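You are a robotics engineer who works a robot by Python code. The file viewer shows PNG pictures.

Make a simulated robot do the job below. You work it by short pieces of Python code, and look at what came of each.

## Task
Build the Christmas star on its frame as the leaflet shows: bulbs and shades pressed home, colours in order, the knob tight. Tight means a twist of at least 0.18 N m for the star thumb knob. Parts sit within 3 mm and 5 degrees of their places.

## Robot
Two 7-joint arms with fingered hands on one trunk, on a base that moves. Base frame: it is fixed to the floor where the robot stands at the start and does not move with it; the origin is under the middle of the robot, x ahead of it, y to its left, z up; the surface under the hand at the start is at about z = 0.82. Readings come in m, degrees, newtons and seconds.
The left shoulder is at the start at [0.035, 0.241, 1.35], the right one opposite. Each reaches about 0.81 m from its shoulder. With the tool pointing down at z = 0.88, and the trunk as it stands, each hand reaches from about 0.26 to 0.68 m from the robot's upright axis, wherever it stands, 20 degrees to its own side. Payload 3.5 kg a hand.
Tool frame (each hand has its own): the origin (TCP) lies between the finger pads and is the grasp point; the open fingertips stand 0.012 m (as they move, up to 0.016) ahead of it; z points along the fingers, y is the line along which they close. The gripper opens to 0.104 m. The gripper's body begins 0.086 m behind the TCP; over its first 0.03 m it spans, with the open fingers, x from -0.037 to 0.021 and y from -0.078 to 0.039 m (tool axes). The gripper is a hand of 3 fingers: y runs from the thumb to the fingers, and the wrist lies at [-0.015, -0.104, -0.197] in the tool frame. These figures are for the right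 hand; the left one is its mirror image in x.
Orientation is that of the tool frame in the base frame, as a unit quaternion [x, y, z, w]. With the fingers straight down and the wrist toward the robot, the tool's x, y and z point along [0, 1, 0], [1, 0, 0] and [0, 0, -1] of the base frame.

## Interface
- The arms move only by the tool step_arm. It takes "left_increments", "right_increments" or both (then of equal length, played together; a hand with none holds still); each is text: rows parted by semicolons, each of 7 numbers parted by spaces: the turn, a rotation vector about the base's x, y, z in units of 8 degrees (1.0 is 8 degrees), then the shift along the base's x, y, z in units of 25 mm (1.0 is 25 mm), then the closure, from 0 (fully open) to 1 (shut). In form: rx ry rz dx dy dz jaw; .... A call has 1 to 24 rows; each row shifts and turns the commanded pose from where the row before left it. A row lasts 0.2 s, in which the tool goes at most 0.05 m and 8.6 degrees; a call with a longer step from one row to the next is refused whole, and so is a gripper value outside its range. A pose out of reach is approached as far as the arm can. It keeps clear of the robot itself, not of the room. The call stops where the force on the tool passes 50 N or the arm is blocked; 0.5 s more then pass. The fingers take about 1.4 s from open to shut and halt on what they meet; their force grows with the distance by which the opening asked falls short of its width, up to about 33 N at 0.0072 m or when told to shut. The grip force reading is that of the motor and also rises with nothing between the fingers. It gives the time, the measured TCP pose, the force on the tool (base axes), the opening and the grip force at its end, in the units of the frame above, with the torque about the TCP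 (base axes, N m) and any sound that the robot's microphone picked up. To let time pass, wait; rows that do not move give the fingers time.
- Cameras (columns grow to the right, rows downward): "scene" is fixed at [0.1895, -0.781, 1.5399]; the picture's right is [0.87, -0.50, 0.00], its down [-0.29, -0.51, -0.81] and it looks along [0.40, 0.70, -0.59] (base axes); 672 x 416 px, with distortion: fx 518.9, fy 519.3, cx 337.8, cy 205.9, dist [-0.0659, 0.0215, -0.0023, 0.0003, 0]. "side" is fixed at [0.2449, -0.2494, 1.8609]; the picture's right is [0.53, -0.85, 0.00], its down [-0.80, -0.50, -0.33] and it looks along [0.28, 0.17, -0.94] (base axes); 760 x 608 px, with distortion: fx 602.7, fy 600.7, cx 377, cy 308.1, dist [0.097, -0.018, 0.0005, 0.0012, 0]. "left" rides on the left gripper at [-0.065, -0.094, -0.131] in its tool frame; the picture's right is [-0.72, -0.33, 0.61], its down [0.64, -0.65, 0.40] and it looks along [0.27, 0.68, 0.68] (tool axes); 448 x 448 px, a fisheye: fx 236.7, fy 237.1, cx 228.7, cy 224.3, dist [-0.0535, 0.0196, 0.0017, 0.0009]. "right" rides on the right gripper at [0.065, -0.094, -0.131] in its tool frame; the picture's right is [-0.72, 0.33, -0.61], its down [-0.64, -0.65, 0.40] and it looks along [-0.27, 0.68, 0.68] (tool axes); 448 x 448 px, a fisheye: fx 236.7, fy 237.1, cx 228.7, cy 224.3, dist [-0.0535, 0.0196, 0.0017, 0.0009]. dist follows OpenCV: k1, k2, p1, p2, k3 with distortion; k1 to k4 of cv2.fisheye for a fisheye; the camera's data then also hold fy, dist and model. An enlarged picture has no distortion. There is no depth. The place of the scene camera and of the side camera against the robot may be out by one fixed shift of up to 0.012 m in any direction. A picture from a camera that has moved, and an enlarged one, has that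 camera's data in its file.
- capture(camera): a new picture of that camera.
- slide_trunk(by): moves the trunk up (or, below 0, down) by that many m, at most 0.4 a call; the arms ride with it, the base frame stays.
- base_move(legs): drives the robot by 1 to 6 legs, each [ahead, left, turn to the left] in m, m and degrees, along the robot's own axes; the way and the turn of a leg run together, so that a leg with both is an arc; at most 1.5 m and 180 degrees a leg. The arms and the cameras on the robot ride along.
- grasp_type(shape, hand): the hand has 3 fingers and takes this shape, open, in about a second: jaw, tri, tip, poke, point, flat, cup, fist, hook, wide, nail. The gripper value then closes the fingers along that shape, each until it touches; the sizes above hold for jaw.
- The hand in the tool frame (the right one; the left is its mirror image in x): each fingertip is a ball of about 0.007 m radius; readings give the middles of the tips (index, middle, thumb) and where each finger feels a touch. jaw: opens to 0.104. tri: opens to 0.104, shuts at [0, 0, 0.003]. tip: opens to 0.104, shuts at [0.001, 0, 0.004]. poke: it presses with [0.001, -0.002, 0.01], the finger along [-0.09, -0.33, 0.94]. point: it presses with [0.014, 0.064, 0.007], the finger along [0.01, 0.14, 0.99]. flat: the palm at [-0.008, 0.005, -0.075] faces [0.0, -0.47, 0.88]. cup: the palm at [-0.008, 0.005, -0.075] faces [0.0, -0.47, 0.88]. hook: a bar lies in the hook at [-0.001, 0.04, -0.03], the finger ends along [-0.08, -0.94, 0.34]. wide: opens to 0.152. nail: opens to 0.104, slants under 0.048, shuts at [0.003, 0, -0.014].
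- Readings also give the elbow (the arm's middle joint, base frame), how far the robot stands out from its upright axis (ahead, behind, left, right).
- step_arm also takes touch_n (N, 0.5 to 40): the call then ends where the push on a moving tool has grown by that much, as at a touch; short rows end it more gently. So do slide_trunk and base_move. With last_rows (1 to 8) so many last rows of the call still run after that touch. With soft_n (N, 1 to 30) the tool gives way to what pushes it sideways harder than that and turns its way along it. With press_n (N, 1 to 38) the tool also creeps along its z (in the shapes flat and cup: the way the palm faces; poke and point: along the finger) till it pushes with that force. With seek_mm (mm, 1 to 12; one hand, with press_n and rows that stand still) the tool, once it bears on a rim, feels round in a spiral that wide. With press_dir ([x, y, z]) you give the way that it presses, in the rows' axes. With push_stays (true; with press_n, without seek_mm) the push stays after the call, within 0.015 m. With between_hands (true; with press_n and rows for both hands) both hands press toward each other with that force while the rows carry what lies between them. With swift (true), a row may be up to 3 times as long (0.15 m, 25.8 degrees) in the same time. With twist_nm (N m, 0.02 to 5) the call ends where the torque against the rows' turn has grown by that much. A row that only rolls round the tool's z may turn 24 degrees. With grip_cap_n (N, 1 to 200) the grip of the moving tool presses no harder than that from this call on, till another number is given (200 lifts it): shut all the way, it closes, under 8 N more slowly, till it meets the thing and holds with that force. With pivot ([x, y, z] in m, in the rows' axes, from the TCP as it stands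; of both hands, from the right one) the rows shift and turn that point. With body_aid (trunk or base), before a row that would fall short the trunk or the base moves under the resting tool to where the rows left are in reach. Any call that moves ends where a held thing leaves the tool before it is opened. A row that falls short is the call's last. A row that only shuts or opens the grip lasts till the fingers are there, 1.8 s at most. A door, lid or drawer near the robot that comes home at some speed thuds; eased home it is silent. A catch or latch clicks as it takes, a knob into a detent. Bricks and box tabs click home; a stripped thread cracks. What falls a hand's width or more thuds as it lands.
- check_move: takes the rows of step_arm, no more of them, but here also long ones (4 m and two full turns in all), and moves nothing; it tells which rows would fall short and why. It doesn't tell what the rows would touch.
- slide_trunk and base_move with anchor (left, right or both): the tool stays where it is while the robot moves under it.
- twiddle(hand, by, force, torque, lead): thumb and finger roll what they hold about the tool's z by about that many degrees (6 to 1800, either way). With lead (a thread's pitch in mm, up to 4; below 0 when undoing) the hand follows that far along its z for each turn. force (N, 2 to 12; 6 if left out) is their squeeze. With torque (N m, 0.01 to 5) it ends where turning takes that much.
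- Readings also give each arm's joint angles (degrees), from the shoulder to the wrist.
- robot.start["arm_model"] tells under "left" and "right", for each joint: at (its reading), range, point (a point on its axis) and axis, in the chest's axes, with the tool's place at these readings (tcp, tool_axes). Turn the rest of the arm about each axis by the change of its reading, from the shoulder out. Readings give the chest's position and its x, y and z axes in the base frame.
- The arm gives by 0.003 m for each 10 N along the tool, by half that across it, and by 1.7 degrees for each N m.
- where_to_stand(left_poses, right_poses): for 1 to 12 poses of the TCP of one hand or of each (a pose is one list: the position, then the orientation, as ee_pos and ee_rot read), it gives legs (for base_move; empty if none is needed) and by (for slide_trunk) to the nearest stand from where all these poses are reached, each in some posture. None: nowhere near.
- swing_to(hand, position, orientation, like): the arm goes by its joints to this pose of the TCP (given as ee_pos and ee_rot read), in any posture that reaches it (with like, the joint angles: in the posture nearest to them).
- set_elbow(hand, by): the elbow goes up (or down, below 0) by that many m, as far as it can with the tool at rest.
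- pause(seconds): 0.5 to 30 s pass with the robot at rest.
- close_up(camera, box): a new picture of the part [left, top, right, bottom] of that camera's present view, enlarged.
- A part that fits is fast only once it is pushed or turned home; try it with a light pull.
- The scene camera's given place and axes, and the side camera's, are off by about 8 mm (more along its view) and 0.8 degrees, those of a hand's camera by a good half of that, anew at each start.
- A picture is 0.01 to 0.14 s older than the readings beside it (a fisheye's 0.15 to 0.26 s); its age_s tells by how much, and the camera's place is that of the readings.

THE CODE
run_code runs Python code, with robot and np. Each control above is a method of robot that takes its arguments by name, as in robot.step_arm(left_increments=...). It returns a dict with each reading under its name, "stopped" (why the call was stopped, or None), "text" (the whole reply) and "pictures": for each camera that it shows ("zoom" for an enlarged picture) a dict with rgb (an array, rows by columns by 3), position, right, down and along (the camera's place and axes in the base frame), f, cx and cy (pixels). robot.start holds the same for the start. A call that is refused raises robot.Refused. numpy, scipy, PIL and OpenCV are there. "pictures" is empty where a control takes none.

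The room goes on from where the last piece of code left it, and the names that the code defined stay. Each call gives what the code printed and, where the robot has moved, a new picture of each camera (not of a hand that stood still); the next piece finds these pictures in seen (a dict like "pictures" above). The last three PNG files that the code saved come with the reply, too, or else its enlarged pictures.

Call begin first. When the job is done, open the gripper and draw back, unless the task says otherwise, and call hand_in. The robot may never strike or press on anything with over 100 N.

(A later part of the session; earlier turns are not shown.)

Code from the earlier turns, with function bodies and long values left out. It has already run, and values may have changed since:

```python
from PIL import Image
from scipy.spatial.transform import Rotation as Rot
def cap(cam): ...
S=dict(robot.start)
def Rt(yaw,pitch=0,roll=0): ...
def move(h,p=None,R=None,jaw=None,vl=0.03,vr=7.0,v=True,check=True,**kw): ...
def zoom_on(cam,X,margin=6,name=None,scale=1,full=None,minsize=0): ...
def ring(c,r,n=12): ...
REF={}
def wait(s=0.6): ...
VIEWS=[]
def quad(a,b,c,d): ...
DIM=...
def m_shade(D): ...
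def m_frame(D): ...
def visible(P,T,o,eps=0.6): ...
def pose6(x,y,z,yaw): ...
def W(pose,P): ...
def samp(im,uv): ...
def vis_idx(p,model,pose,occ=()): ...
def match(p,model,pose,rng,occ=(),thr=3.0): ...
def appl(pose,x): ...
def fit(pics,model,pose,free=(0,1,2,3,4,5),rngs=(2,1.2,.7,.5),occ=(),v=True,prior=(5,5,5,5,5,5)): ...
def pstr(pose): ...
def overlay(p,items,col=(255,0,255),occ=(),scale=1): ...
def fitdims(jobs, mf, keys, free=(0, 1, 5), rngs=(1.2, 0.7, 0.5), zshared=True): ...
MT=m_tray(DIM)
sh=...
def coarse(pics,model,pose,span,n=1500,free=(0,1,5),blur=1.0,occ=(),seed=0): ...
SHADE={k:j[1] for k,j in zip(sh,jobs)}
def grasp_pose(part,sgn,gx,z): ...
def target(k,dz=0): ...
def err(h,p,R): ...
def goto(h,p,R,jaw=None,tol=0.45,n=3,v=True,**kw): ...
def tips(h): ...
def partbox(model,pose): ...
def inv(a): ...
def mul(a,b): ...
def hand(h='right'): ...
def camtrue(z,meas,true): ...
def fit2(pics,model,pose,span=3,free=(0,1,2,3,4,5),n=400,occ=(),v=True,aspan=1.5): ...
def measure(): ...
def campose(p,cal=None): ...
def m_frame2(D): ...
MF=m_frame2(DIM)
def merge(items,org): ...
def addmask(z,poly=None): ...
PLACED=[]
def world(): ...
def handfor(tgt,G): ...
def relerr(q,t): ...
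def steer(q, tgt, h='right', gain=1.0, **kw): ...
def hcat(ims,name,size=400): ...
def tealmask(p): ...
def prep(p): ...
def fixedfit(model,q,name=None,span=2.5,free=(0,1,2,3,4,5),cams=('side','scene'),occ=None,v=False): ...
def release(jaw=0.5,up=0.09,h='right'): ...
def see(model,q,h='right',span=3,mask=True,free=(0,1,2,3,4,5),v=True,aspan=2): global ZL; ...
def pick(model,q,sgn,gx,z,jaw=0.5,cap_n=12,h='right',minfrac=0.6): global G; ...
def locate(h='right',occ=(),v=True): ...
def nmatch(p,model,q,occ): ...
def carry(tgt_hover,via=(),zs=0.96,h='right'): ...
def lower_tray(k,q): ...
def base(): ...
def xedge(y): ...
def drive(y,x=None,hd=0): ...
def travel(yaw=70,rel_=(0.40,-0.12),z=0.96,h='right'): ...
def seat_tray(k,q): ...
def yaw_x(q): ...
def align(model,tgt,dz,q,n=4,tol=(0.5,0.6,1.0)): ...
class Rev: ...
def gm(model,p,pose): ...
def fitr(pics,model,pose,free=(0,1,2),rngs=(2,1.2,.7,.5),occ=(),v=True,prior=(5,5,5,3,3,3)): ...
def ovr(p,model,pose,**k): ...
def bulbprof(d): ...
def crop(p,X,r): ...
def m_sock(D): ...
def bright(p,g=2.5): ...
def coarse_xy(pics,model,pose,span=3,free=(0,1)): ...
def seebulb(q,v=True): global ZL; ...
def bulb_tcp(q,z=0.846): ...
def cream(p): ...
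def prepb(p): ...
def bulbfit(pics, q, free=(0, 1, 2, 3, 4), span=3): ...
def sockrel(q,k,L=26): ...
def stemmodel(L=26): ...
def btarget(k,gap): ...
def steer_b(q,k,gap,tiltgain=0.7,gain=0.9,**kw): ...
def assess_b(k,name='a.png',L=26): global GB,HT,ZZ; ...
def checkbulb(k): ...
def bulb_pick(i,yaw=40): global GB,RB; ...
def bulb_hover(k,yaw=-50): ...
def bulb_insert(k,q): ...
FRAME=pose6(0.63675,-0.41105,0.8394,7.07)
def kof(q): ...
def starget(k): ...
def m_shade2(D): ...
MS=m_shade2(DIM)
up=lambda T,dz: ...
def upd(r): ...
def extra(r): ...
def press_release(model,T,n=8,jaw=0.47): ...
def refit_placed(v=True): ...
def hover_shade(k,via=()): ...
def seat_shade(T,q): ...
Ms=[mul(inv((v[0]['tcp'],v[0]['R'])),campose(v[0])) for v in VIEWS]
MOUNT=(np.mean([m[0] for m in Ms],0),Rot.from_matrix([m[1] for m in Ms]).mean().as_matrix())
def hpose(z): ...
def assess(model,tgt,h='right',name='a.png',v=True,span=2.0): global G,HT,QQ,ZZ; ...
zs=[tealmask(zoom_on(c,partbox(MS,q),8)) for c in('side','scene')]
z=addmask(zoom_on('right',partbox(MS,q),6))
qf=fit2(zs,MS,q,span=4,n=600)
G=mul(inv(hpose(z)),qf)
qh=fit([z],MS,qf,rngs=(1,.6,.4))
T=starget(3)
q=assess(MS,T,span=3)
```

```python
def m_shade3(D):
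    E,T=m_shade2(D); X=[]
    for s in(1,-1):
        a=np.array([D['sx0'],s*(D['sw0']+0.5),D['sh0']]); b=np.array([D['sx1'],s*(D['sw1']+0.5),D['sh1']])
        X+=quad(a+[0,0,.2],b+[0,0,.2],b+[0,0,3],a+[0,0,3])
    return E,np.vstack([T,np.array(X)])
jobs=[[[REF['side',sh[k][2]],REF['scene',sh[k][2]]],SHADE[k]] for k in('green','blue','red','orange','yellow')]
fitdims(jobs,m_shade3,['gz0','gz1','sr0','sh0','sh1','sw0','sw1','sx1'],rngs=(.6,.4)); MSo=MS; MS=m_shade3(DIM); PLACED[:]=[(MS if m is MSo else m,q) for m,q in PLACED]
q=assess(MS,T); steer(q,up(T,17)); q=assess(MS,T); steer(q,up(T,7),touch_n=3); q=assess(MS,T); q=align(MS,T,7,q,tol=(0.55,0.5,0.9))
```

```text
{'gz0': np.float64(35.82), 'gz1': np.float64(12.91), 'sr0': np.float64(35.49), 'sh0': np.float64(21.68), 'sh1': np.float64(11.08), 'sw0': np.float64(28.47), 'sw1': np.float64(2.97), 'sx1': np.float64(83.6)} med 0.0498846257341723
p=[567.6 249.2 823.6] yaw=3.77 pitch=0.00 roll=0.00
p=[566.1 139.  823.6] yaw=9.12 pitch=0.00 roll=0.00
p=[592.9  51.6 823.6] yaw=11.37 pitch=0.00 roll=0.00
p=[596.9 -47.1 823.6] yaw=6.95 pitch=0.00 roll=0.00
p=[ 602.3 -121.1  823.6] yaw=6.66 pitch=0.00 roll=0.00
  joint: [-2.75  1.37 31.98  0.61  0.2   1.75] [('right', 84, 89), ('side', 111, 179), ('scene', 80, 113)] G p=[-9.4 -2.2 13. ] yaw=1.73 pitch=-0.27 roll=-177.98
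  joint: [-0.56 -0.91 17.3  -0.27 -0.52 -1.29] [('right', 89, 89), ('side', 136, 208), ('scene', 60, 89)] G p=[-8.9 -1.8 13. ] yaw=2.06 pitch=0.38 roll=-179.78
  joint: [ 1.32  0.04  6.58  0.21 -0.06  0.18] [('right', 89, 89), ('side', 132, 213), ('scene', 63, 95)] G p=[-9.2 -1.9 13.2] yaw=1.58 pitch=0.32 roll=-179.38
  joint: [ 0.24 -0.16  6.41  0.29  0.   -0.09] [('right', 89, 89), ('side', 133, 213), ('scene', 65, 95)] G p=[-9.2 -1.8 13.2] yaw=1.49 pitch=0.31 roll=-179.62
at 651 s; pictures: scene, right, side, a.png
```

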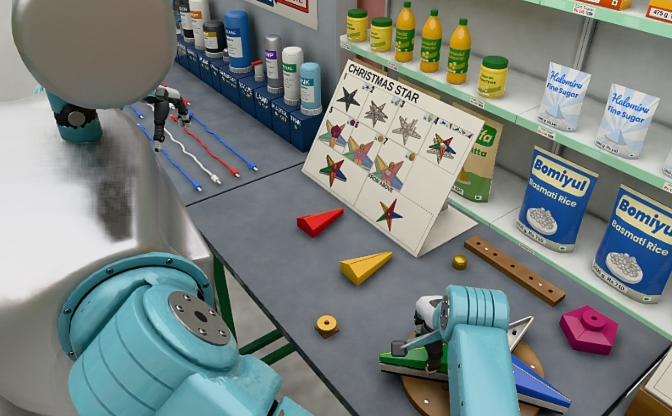

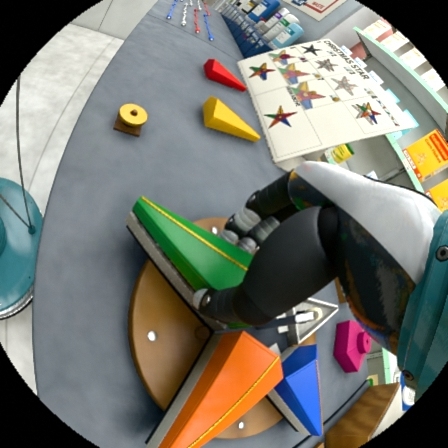

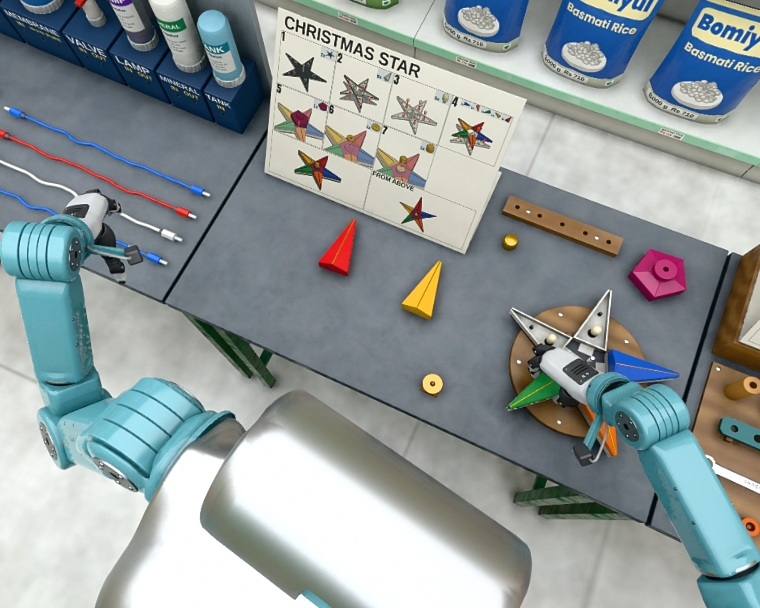

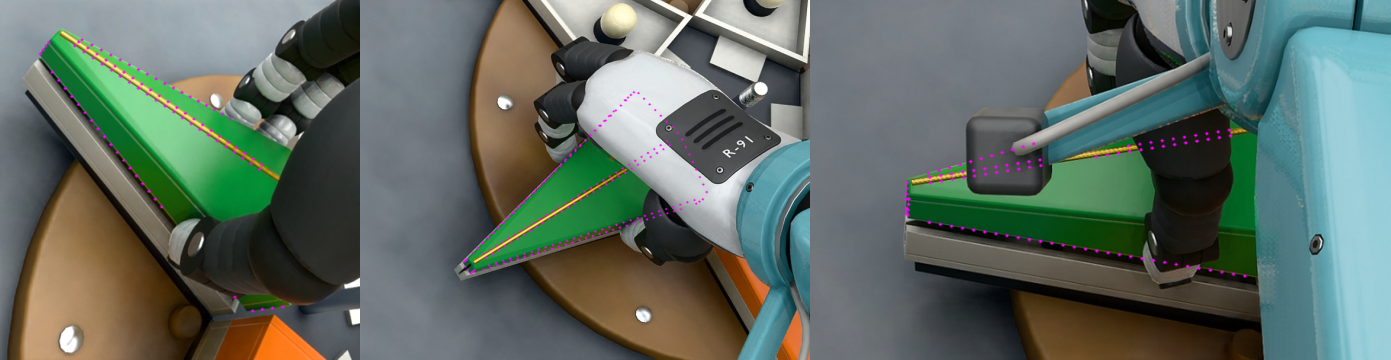

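```python
seat_shade(T,q); Image.open('a.png').save('b.png')
travel(-15,(0.43,-0.35),z=0.96); drive(0.38,x=xedge(0.38)-0.28); refit_placed()
move('right',[0.56,-0.09,0.94],Rt(-55),v=False)
pick(MS,SHADE['yellow'],-1,11,0.8365,jaw=0.47); print(S['right_elbow'])
q=mul(hand(),G); zs=[tealmask(zoom_on(c,partbox(MS,q),8)) for c in('side','scene')]; z=addmask(zoom_on('right',partbox(MS,q),6))
qf=fit2(zs,MS,q,span=4,n=600); print(relerr(qf,q).round(2)); G=mul(inv(hpose(z)),qf); print(pstr(G))
hcat([overlay(p,[(MS,qf)]) for p in [z]+zs],'a.png',300)
```

```text
>>> 652.8 heard: snap
[-0.94, -0.63, 3.45] False
  joint: [-0.06 -0.12  0.4   0.22 -0.03  0.05] [('right', 88, 88), ('side', 130, 213), ('scene', 56, 88)] G p=[-9.5 -1.7 12.9] yaw=1.62 pitch=0.22 roll=-179.36
pressed [-1.5, -1.0, 7.62]
  joint: [-0.07 -0.18  0.39  0.25 -0.05  0.01] [('right', 88, 88), ('side', 127, 213), ('scene', 57, 87)] G p=[-9.6 -1.9 12.5] yaw=1.55 pitch=0.32 roll=-179.38
base [0.0677 0.3672 0.9   ] None []
0 tray [ 0.02  0.71  0.25 -0.13  0.06  0.04] [234, 212]
4 tray [-0.74 -0.5   0.42  0.49 -0.07  0.08] [226, 216]
1 shade [-0.33  0.64 13.89  0.42  0.11  0.34] [160, 144]
2 shade [-0.39  0.28 13.65  1.01  0.6   0.01] [150, 118]
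3 shade [-1.35  0.15 13.52  0.84  0.06 -0.25] [205, 147]
  seen [-0.62 -0.79  0.7   0.45 -0.7  -0.53] match 112/114
  seen [ 0.94  1.43 -0.4  -0.09  0.25 -0.28] match 98/102
  seen [-0.17  0.67  1.5  -0.56  1.01 -0.27] match 83/84
R t=678.2 p=[ 0.6133 -0.1187  0.836 ] yaw=-83.00 tilt=0.26 F=[-0.1, -0.5, -0.5] M=[-0.01, -0.02, 0.02] gap=0.0530 gf=0.1 q=[50, 44, -43, 72, 20, -94, 96]
R t=681.2 p=[ 0.613  -0.1196  0.8675] yaw=-83.00 tilt=0.26 F=[0.0, -0.2, -1.2] M=[0.01, -0.01, 0.0] gap=0.0335 gf=12.0 q=[52, 46, -41, 76, 22, -98, 95]
    None ['right_touch: [[0.0051, 0.0173, 0.0041], [-0.0126, 0.0199, 0.004], [-0.0012, -0.022, 0.003]]']
  seen [-1.79  2.21 -2.84 -2.86 -0.71  0.51] match 86/87
  in hand p=[-12.5  -2.5  14. ] yaw=3.41 pitch=0.57 roll=179.30
[0.3102, -0.0716, 1.0631]
  fit p=[ 601.2 -117.9  854. ] yaw=3.89 pitch=-1.01 roll=0.84 n [(88, 160), (129, 164)] med 0.04
[ 0.98  0.62  0.44  0.29 -0.67  1.43]
p=[-10.5  -2.2  13.5] yaw=3.25 pitch=1.32 roll=-179.28
at 682 s; pictures: scene, right, left, side, b.png, a.png
```

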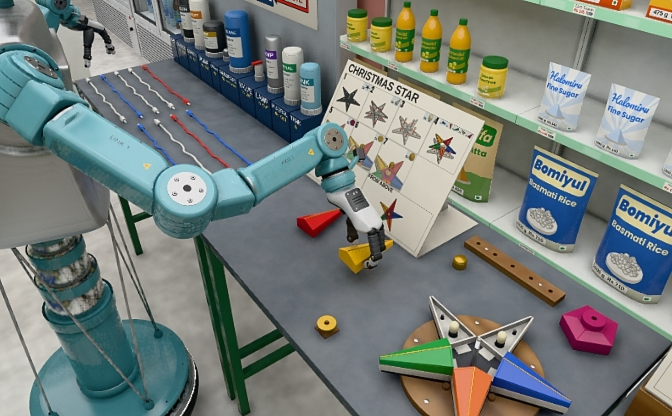

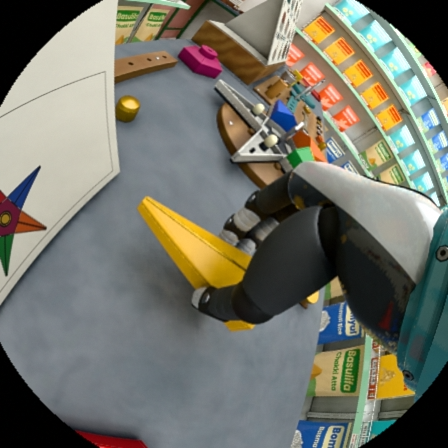

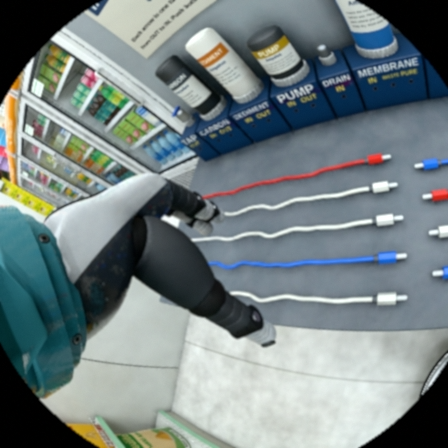

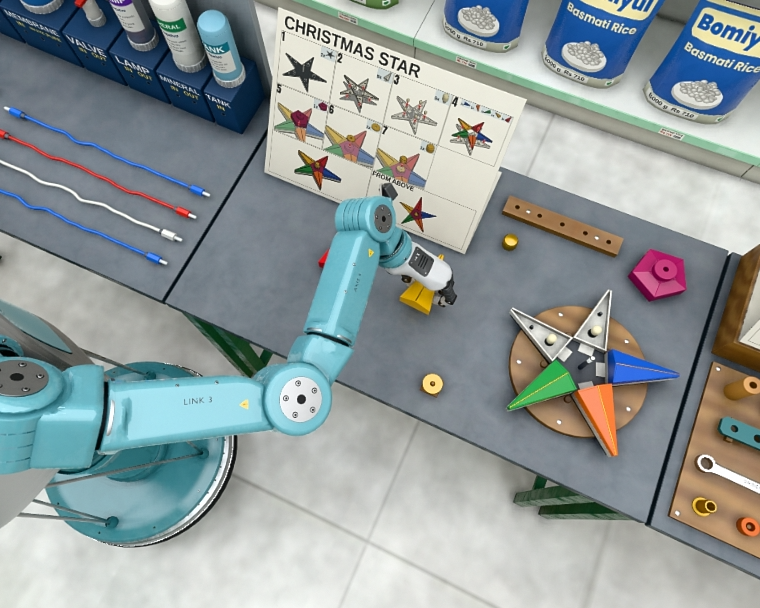

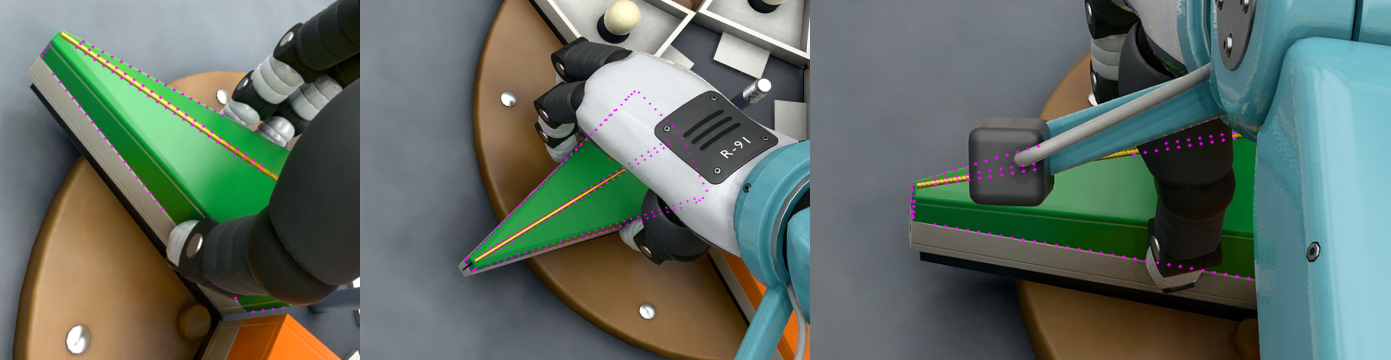

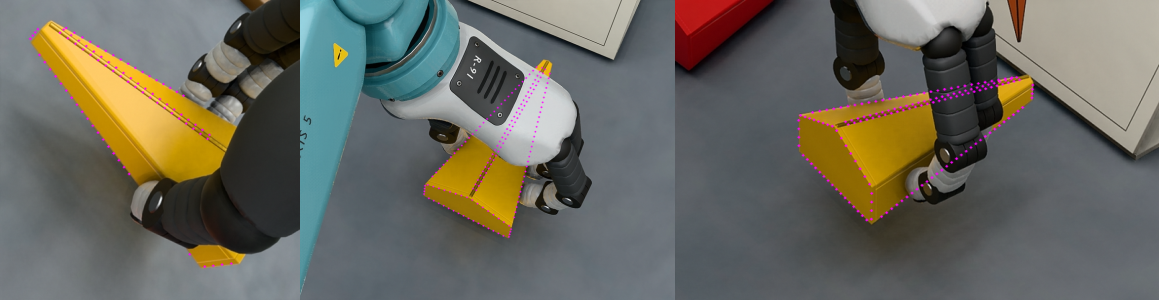

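```python
move('right',[0.59,-0.11,0.90],Rt(-72),v=False); move('right',[0.52,-0.05,0.955],Rt(-40),v=False)
travel(-10,(0.43,-0.28),z=0.965); drive(-0.02)
T,q=hover_shade(4)
```

```text
base [ 0.108  -0.0221  0.6   ] None ['right_touch: [[0.005, 0.0165, 0.0035], [-0.011, 0.0196, 0.0041], [-0.0016, -0.0221, 0.0034]]']
R t=693.5 p=[ 0.6555 -0.3361  0.8963] yaw=-7.05 tilt=1.49 F=[0.1, -0.5, -0.5] M=[-0.02, -0.03, 0.01] gap=0.0327 gf=11.7 q=[46, 53, -44, 106, 35, -73, 48] [0.3167, -0.491, 1.0655]
  joint: [-0.81 -1.89 30.63  0.24  1.1  -1.46] [('right', 87, 87), ('side', 56, 60), ('scene', 121, 164)] G p=[-11.5  -2.1  13.6] yaw=3.07 pitch=-0.03 roll=179.62
  joint: [-1.25  0.18 16.93  1.24  0.21  0.35] [('right', 71, 86), ('side', 57, 59), ('scene', 121, 160)] G p=[-12.6  -2.   13.6] yaw=1.55 pitch=-0.04 roll=179.91
  joint: [ 0.16  0.08  7.56 -1.36  0.73  0.11] [('right', 86, 86), ('side', 59, 61), ('scene', 120, 149)] G p=[-12.3  -2.2  13.3] yaw=3.12 pitch=-0.92 roll=179.83
  joint: [ 0.02  0.32  6.67 -0.2   0.44 -0.33] [('right', 87, 87), ('side', 60, 64), ('scene', 119, 146)] G p=[-12.4  -2.2  13.3] yaw=2.97 pitch=-1.09 roll=179.55
at 698 s; pictures: scene, right, left, side, a.png
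```

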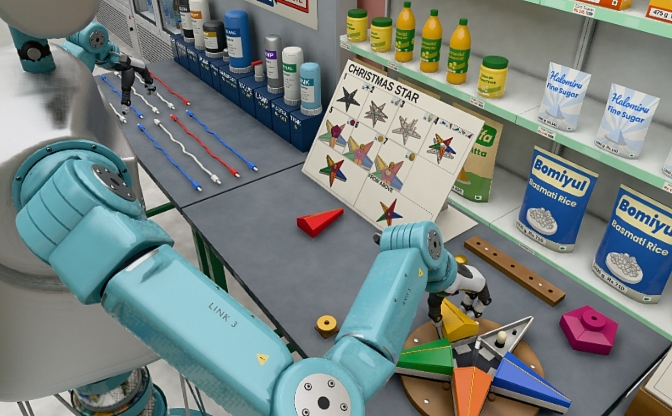

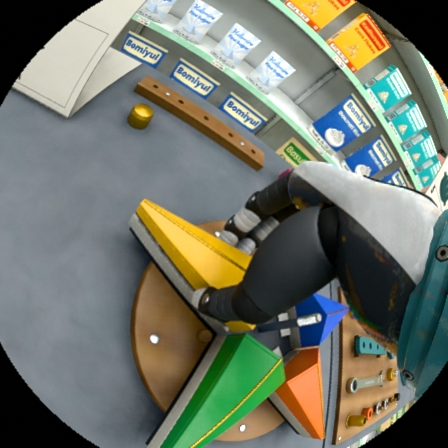

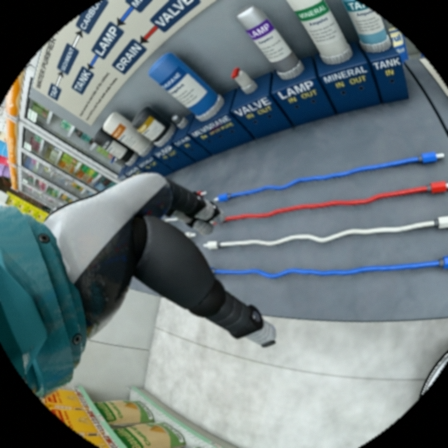

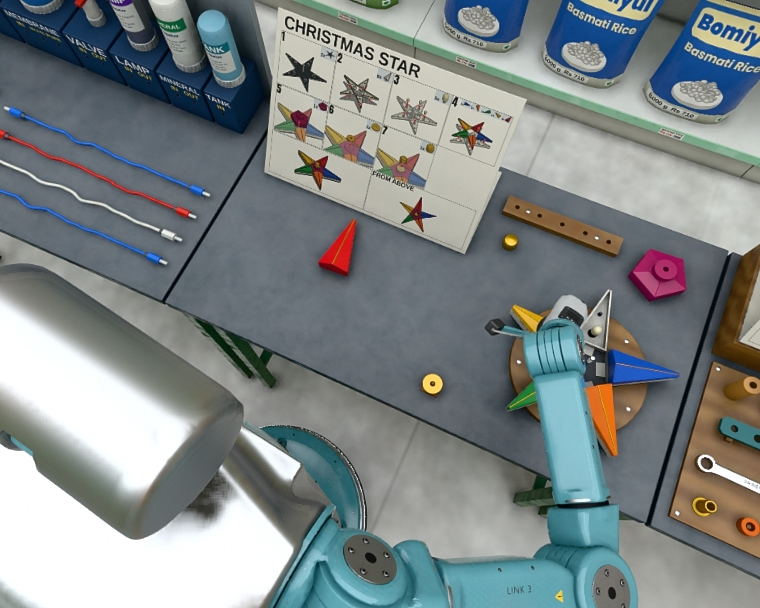

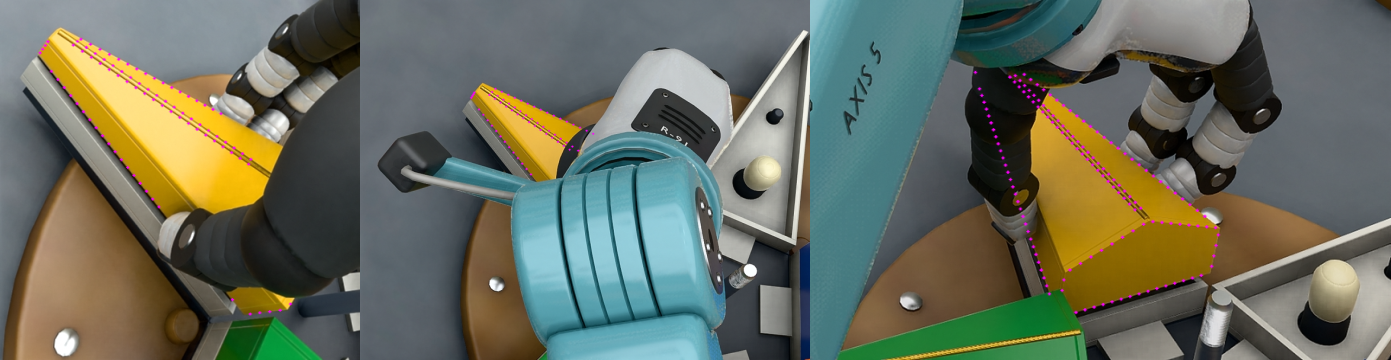

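```python
seat_shade(T,q); Image.open('a.png').save('b.png')
travel(60,(0.42,-0.10),z=0.965); drive(0.06); wait(.5); refit_placed()
move('right',[0.585,0.05,0.94],Rt(100),v=False)
pick(MS,SHADE['red'],1,11,0.8365,jaw=0.47)
```

```text
>>> 700.0 heard: snap
R t=700.0 p=[ 0.653  -0.3345  0.866 ] yaw=-7.70 tilt=0.51 F=[0.5, -0.2, 0.9] M=[0.0, 0.0, -0.01] gap=0.0344 gf=12.1 q=[43, 53, -45, 103, 34, -68, 50]
    stopped in row 8 (right hand): the force on the tool changed by as much as was asked; the commanded pose now lies on the row's line, as far along as the tool got ['right_touch: [[0.0048, 0.0173, 0.0044], [-0.0109, 0.0196, 0.0027], [-0.0009, -0.0218, 0.0029]]']
[0.33, -0.24, 1.26] True
  joint: [ 0.33  0.55  0.68 -0.01 -0.35 -0.38] [('right', 87, 87), ('side', 59, 63), ('scene', 112, 137)] G p=[-12.5  -2.5  13. ] yaw=2.78 pitch=-0.36 roll=179.52
pressed [-1.55, -0.39, 8.48]
  joint: [ 0.5  -0.15  0.39  1.16 -0.16 -0.28] [('right', 87, 87), ('side', 60, 63), ('scene', 114, 139)] G p=[-13.2  -2.4  12.2] yaw=1.60 pitch=-0.55 roll=179.86
base [0.0935 0.0578 0.7   ] None []
0 tray [ 0.03  0.72  0.24 -0.14  0.05  0.02] [230, 212]
1 shade [-0.31  0.66 13.87  0.41  0.09  0.33] [161, 144]
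2 shade [-0.42  0.27 13.66  1.02  0.63  0.  ] [150, 117]
3 shade [-1.39  0.17 13.54  0.81  0.09 -0.14] [187, 147]
4 shade [-0.07  0.36 14.16 -0.15  0.05 -0.38] [144, 154]
  seen [-1.05  1.55 -0.53 -0.04 -0.02  0.18] match 97/105
  seen [ 0.77 -1.28  0.22 -0.01  0.13  0.01] match 90/90
  seen [-0.95  0.29  0.17 -0.09 -0.15 -0.67] match 72/72
R t=722.9 p=[0.6035 0.0543 0.8369] yaw=101.02 tilt=0.26 F=[-0.1, 0.7, 0.9] M=[-0.01, 0.03, 0.01] gap=0.0544 gf=0.1 q=[62, 12, -60, 62, 83, -73, -64]
R t=726.0 p=[0.6028 0.0537 0.8636] yaw=101.02 tilt=0.26 F=[-0.8, -1.0, -0.2] M=[0.01, 0.01, -0.03] gap=0.0335 gf=12.2 q=[64, 13, -59, 67, 83, -75, -60]
    None ['right_touch: [[0.0078, 0.0205, 0.0039], [-0.009, 0.0162, 0.004], [0.0004, -0.0207, 0.003]]']
  seen [-0.7  -0.67  2.61  0.89 -1.63 -0.77] match 75/75
  in hand p=[12.9 -0.7 11.1] yaw=178.90 pitch=1.52 roll=178.53
at 727 s; pictures: scene, right, left, side, b.png, a.png
```

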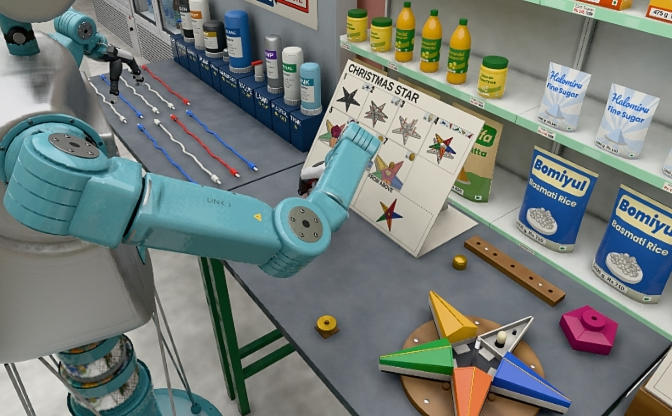

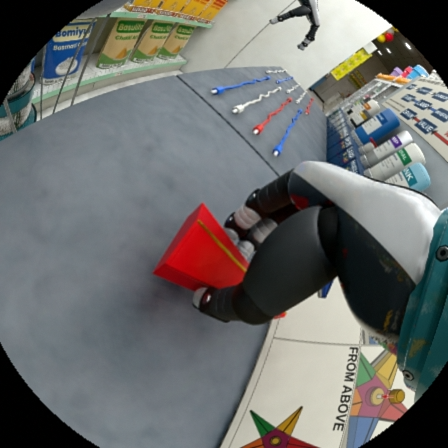

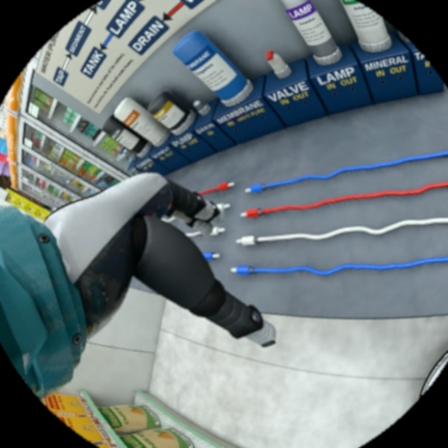

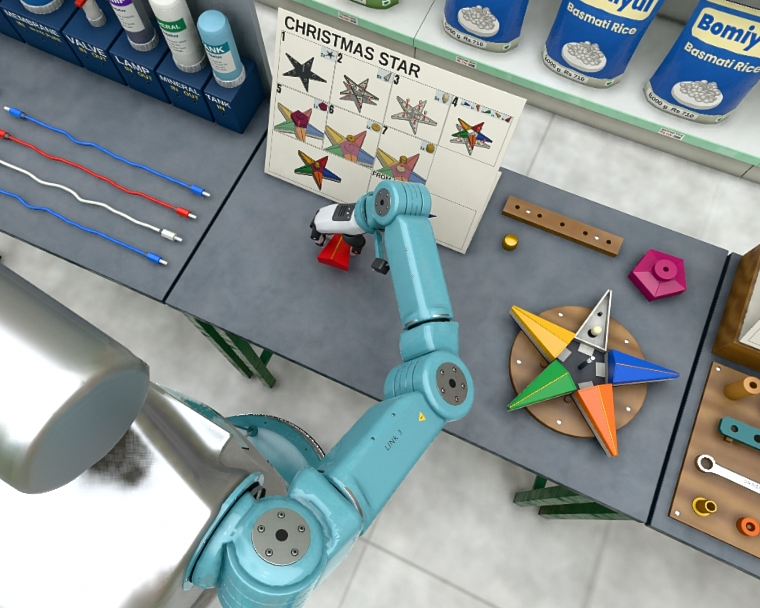

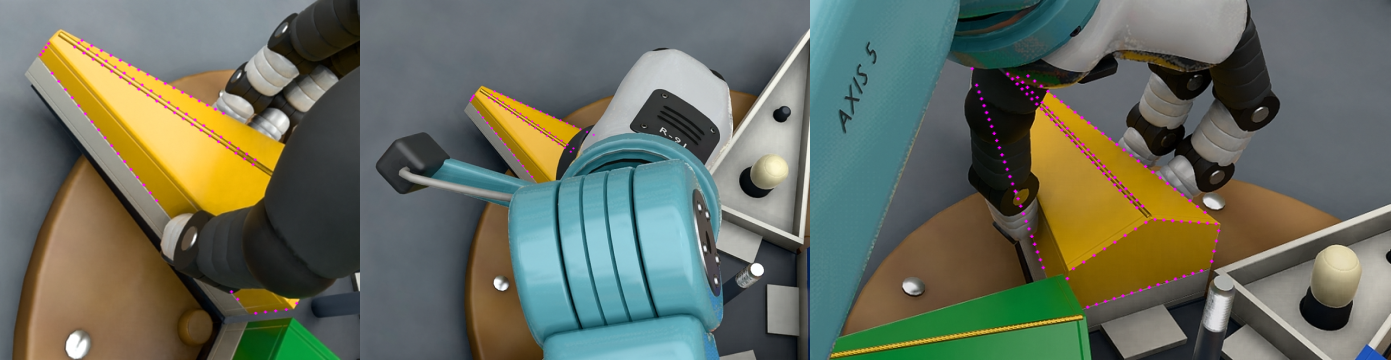

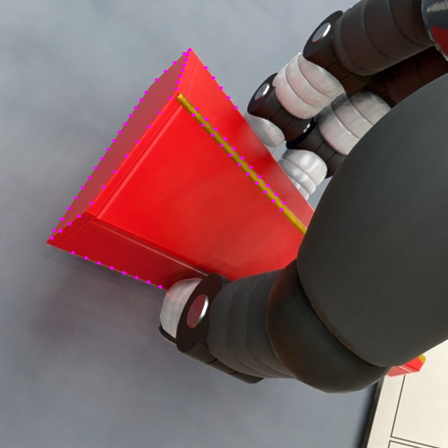

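```python
z=cap('right'); G=mul(inv(hpose(z)),mul(hand(),G))
move('right',[0.57,0.05,0.93],v=False); travel(85,(0.42,-0.12),z=0.965); drive(-0.30,x=xedge(-0.3)-0.275)
T,q=hover_shade(0)
```

```text
base [ 0.1559 -0.2944  0.8   ] None ['right_touch: [[0.0069, 0.0202, 0.0045], [-0.01, 0.0166, 0.0039], [0.0012, -0.0212, 0.004]]']
R t=737.1 p=[ 0.715  -0.3998  0.8941] yaw=95.95 tilt=2.11 F=[-0.4, 0.0, -0.3] M=[-0.01, 0.02, 0.0] gap=0.0331 gf=11.8 q=[68, 20, -53, 58, 90, -82, -69] [0.4883, -0.6152, 1.0772]
  joint: [-0.39 -0.65 28.86 -0.23  1.22  1.39] [('right', 73, 74), ('side', 111, 192), ('scene', 123, 163)] G p=[13.3 -1.4 11.8] yaw=179.31 pitch=-0.10 roll=179.57
  joint: [ 0.01 -0.4  16.81 -0.25 -0.1  -0.09] [('right', 72, 74), ('side', 114, 193), ('scene', 118, 163)] G p=[13.3 -1.4 12. ] yaw=179.32 pitch=-0.08 roll=179.42
  joint: [-0.06 -0.66  5.85  0.24 -0.03  0.05] [('right', 70, 70), ('side', 111, 192), ('scene', 112, 158)] G p=[13.3 -1.4 11.8] yaw=179.33 pitch=-0.13 roll=179.51
  joint: [ 0.32  0.79  7.2   0.25 -0.02 -0.06] [('right', 72, 72), ('side', 111, 190), ('scene', 111, 159)] G p=[13.3 -1.4 11.8] yaw=179.32 pitch=-0.10 roll=179.42
  joint: [ 0.35  0.91  7.11 -0.26 -0.01 -0.01] [('right', 72, 72), ('side', 112, 190), ('scene', 110, 160)] G p=[13.4 -1.4 12. ] yaw=179.31 pitch=-0.13 roll=179.56
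  joint: [-0.6   0.29  7.07 -0.7  -0.12 -0.84] [('right', 62, 73), ('side', 112, 189), ('scene', 112, 161)] G p=[13.7 -1.1 11.9] yaw=179.76 pitch=-0.02 roll=178.65
  joint: [ 0.49 -0.75  6.79  0.41  0.16 -0.23] [('right', 71, 72), ('side', 113, 193), ('scene', 114, 158)] G p=[13.5 -1.1 12. ] yaw=179.46 pitch=0.01 roll=178.40
align: not converged
at 744 s; pictures: scene, right, left, side, a.png
```

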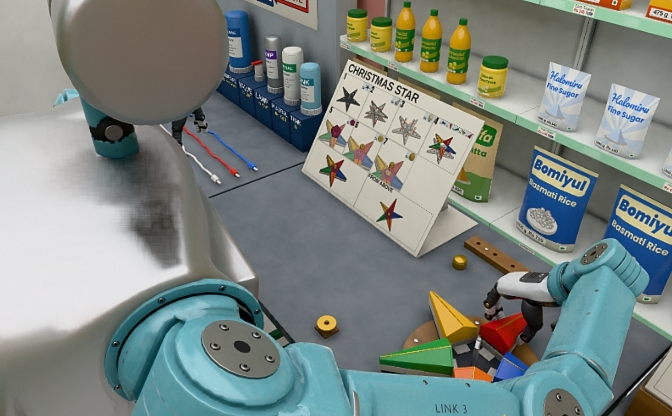

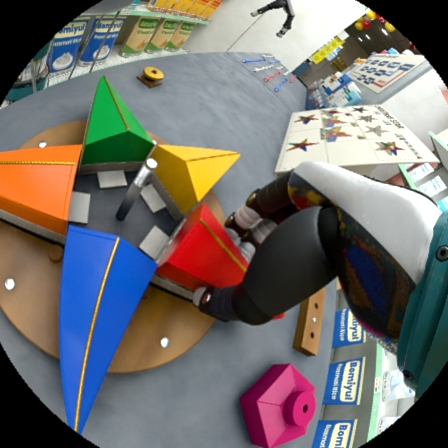

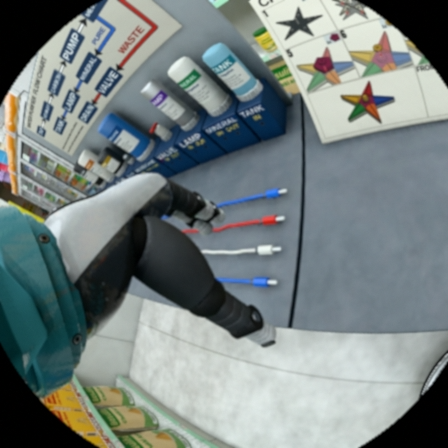

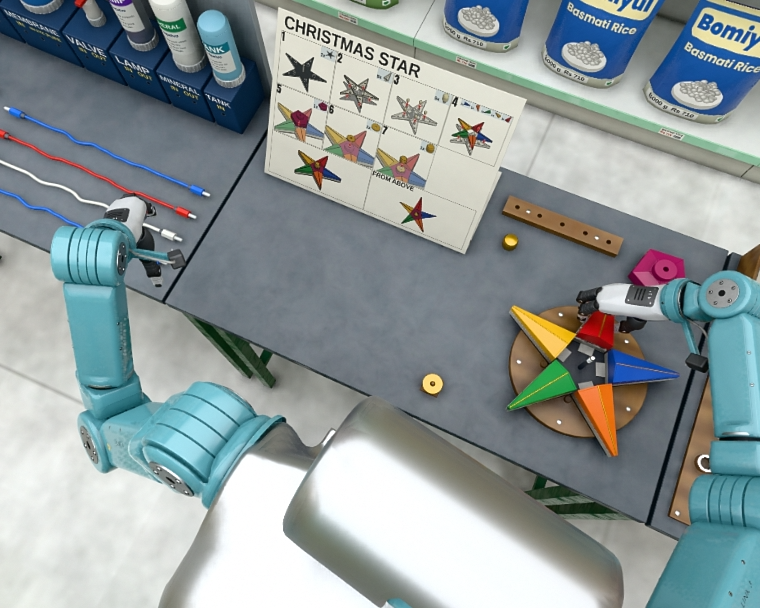

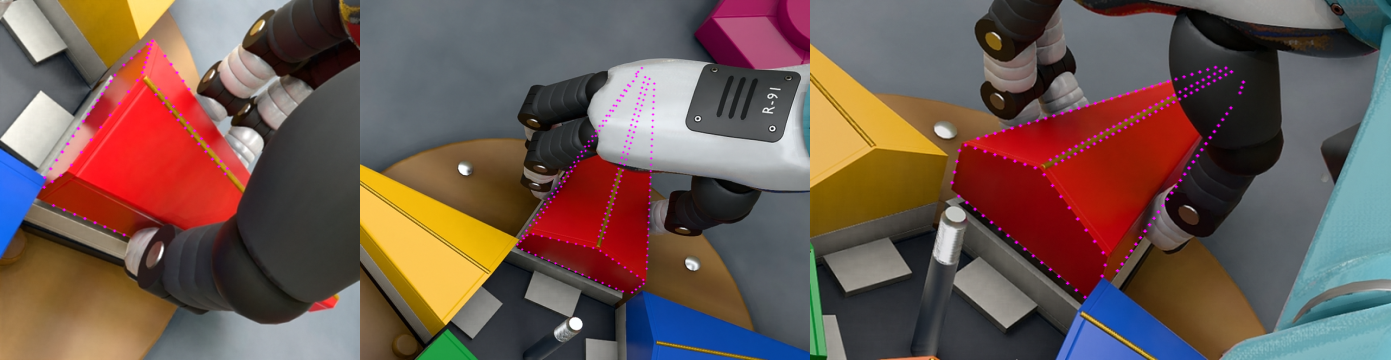

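```python
for i in range(3):
    e=relerr(q,T)
    if np.hypot(e[0],e[1])<0.65: break
    steer(q,up(T,6),gain=0.5,touch_n=3); q=assess(MS,T)
seat_shade(T,q)
```

```text
joint: [-0.37 -0.28  6.76  0.38  0.21 -0.24] [('right', 69, 69), ('side', 114, 192), ('scene', 114, 159)] G p=[13.5 -1.2 11.9] yaw=179.49 pitch=-0.01 roll=178.41
   >>> 747.5 heard: snap
R t=747.5 p=[ 0.7158 -0.399   0.8653] yaw=96.88 tilt=1.23 F=[-0.3, -0.4, 0.4] M=[-0.01, -0.01, -0.05] gap=0.0336 gf=12.1 q=[66, 19, -53, 55, 88, -80, -73]
    stopped in row 8 (right hand): the force on the tool changed by as much as was asked; the commanded pose now lies on the row's line, as far along as the tool got ['right_touch: [[0.0066, 0.0198, 0.0039], [-0.0099, 0.0157, 0.0043], [0.001, -0.0212, 0.0034]]']
[0.23, 0.0, 0.88] True
  joint: [ 0.57 -0.77  0.52  1.77  0.11  0.14] [('right', 68, 68), ('side', 111, 193), ('scene', 115, 153)] G p=[13.4 -1.6 11.8] yaw=178.11 pitch=-0.00 roll=178.77
pressed [0.13, -1.22, 8.26]
  joint: [ 0.53 -0.71  0.47  1.66  0.09  0.15] [('right', 67, 67), ('side', 113, 193), ('scene', 111, 153)] G p=[13.9 -1.7 11. ] yaw=178.30 pitch=-0.10 roll=178.72
at 757 s; pictures: scene, right, side, a.png
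```

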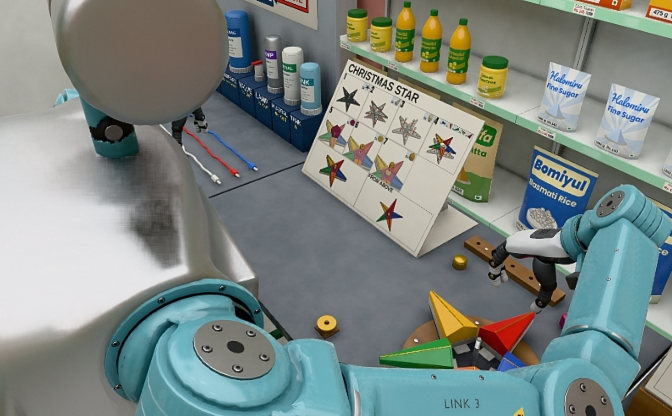

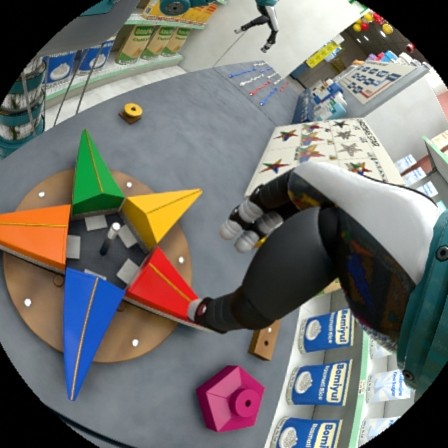

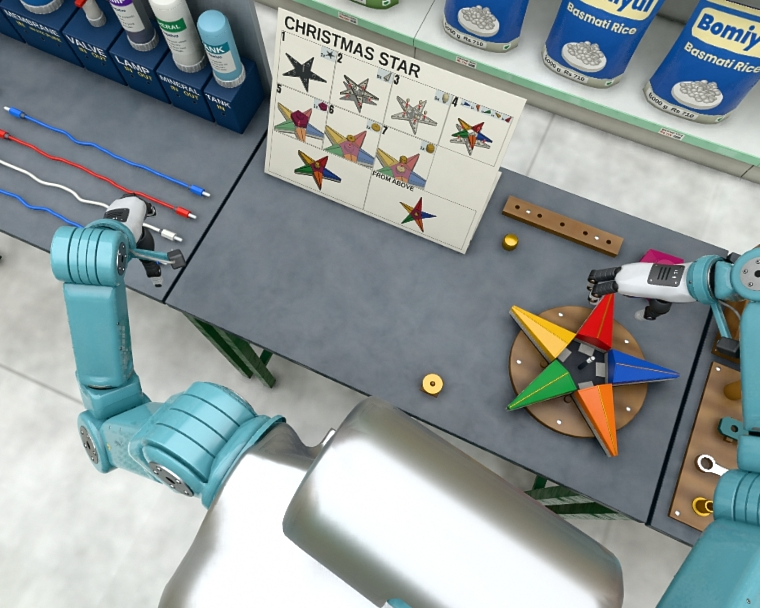

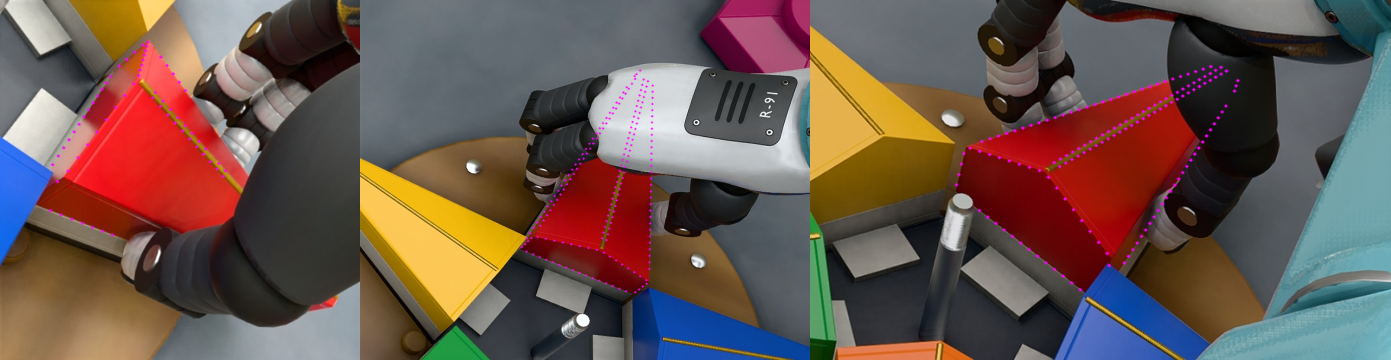

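```python
move('right',[0.60,-0.25,0.965],Rt(60),v=False); travel(40,(0.42,-0.05),z=0.965); drive(-0.02); wait(.5)
def refit_shades():
    for i,(m,q) in enumerate(PLACED):
        if m is not MS: continue
        oc=[(MF,FRAME)]+PLACED[:i]+PLACED[i+1:]+EXTRA
        zz=[tealmask(zoom_on(c,partbox(m,q),6)) for c in('side','scene')]
        q=coarse(zz,m,q,(2,2,2),300,free=(0,1,5),blur=.5,occ=oc); q=fit(zz,m,q,rngs=(1,.6,.4),occ=oc,v=False); PLACED[i]=(m,q)
        print(kof(q),relerr(q,target(kof(q))).round(2),[nmatch(p,m,q,oc) for p in zz])
    shaded={kof(q):q for m,q in PLACED if m is MS}
    for i,(m,q) in enumerate(PLACED):
        if m is MT: s=shaded[kof(q)]; PLACED[i]=(m,(W(s,[0,0,-13.5]),s[1]))
EXTRA=[]; refit_shades()
hcat([zoom_on(c,ring(FRAME[0],0.15),4) for c in('side','scene')],'a.png',500)
ha=zoom_on('side',ring([0.867,-0.46,0.84],0.055),2,'b.png',1.1); hb=zoom_on('scene',ring([0.867,-0.46,0.84],0.055),6,'c.png',1.4)
```

```text
base [ 0.1059 -0.0194  0.5   ] None []
1 [-0.45  0.57 14.19  0.4   0.15  0.72] [190, 144]
2 [-0.46  0.26 13.65  1.03  0.68  0.03] [150, 118]
3 [-1.37  0.14 13.55  0.8   0.08 -0.19] [146, 147]
4 [-0.09  0.37 14.26 -0.16  0.08 -0.43] [144, 154]
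0 [ 0.31  0.19 13.78 -0.31  0.06  0.17] [191, 154]
at 764 s; pictures: scene, right, left, side, a.png, b.png, c.png
```

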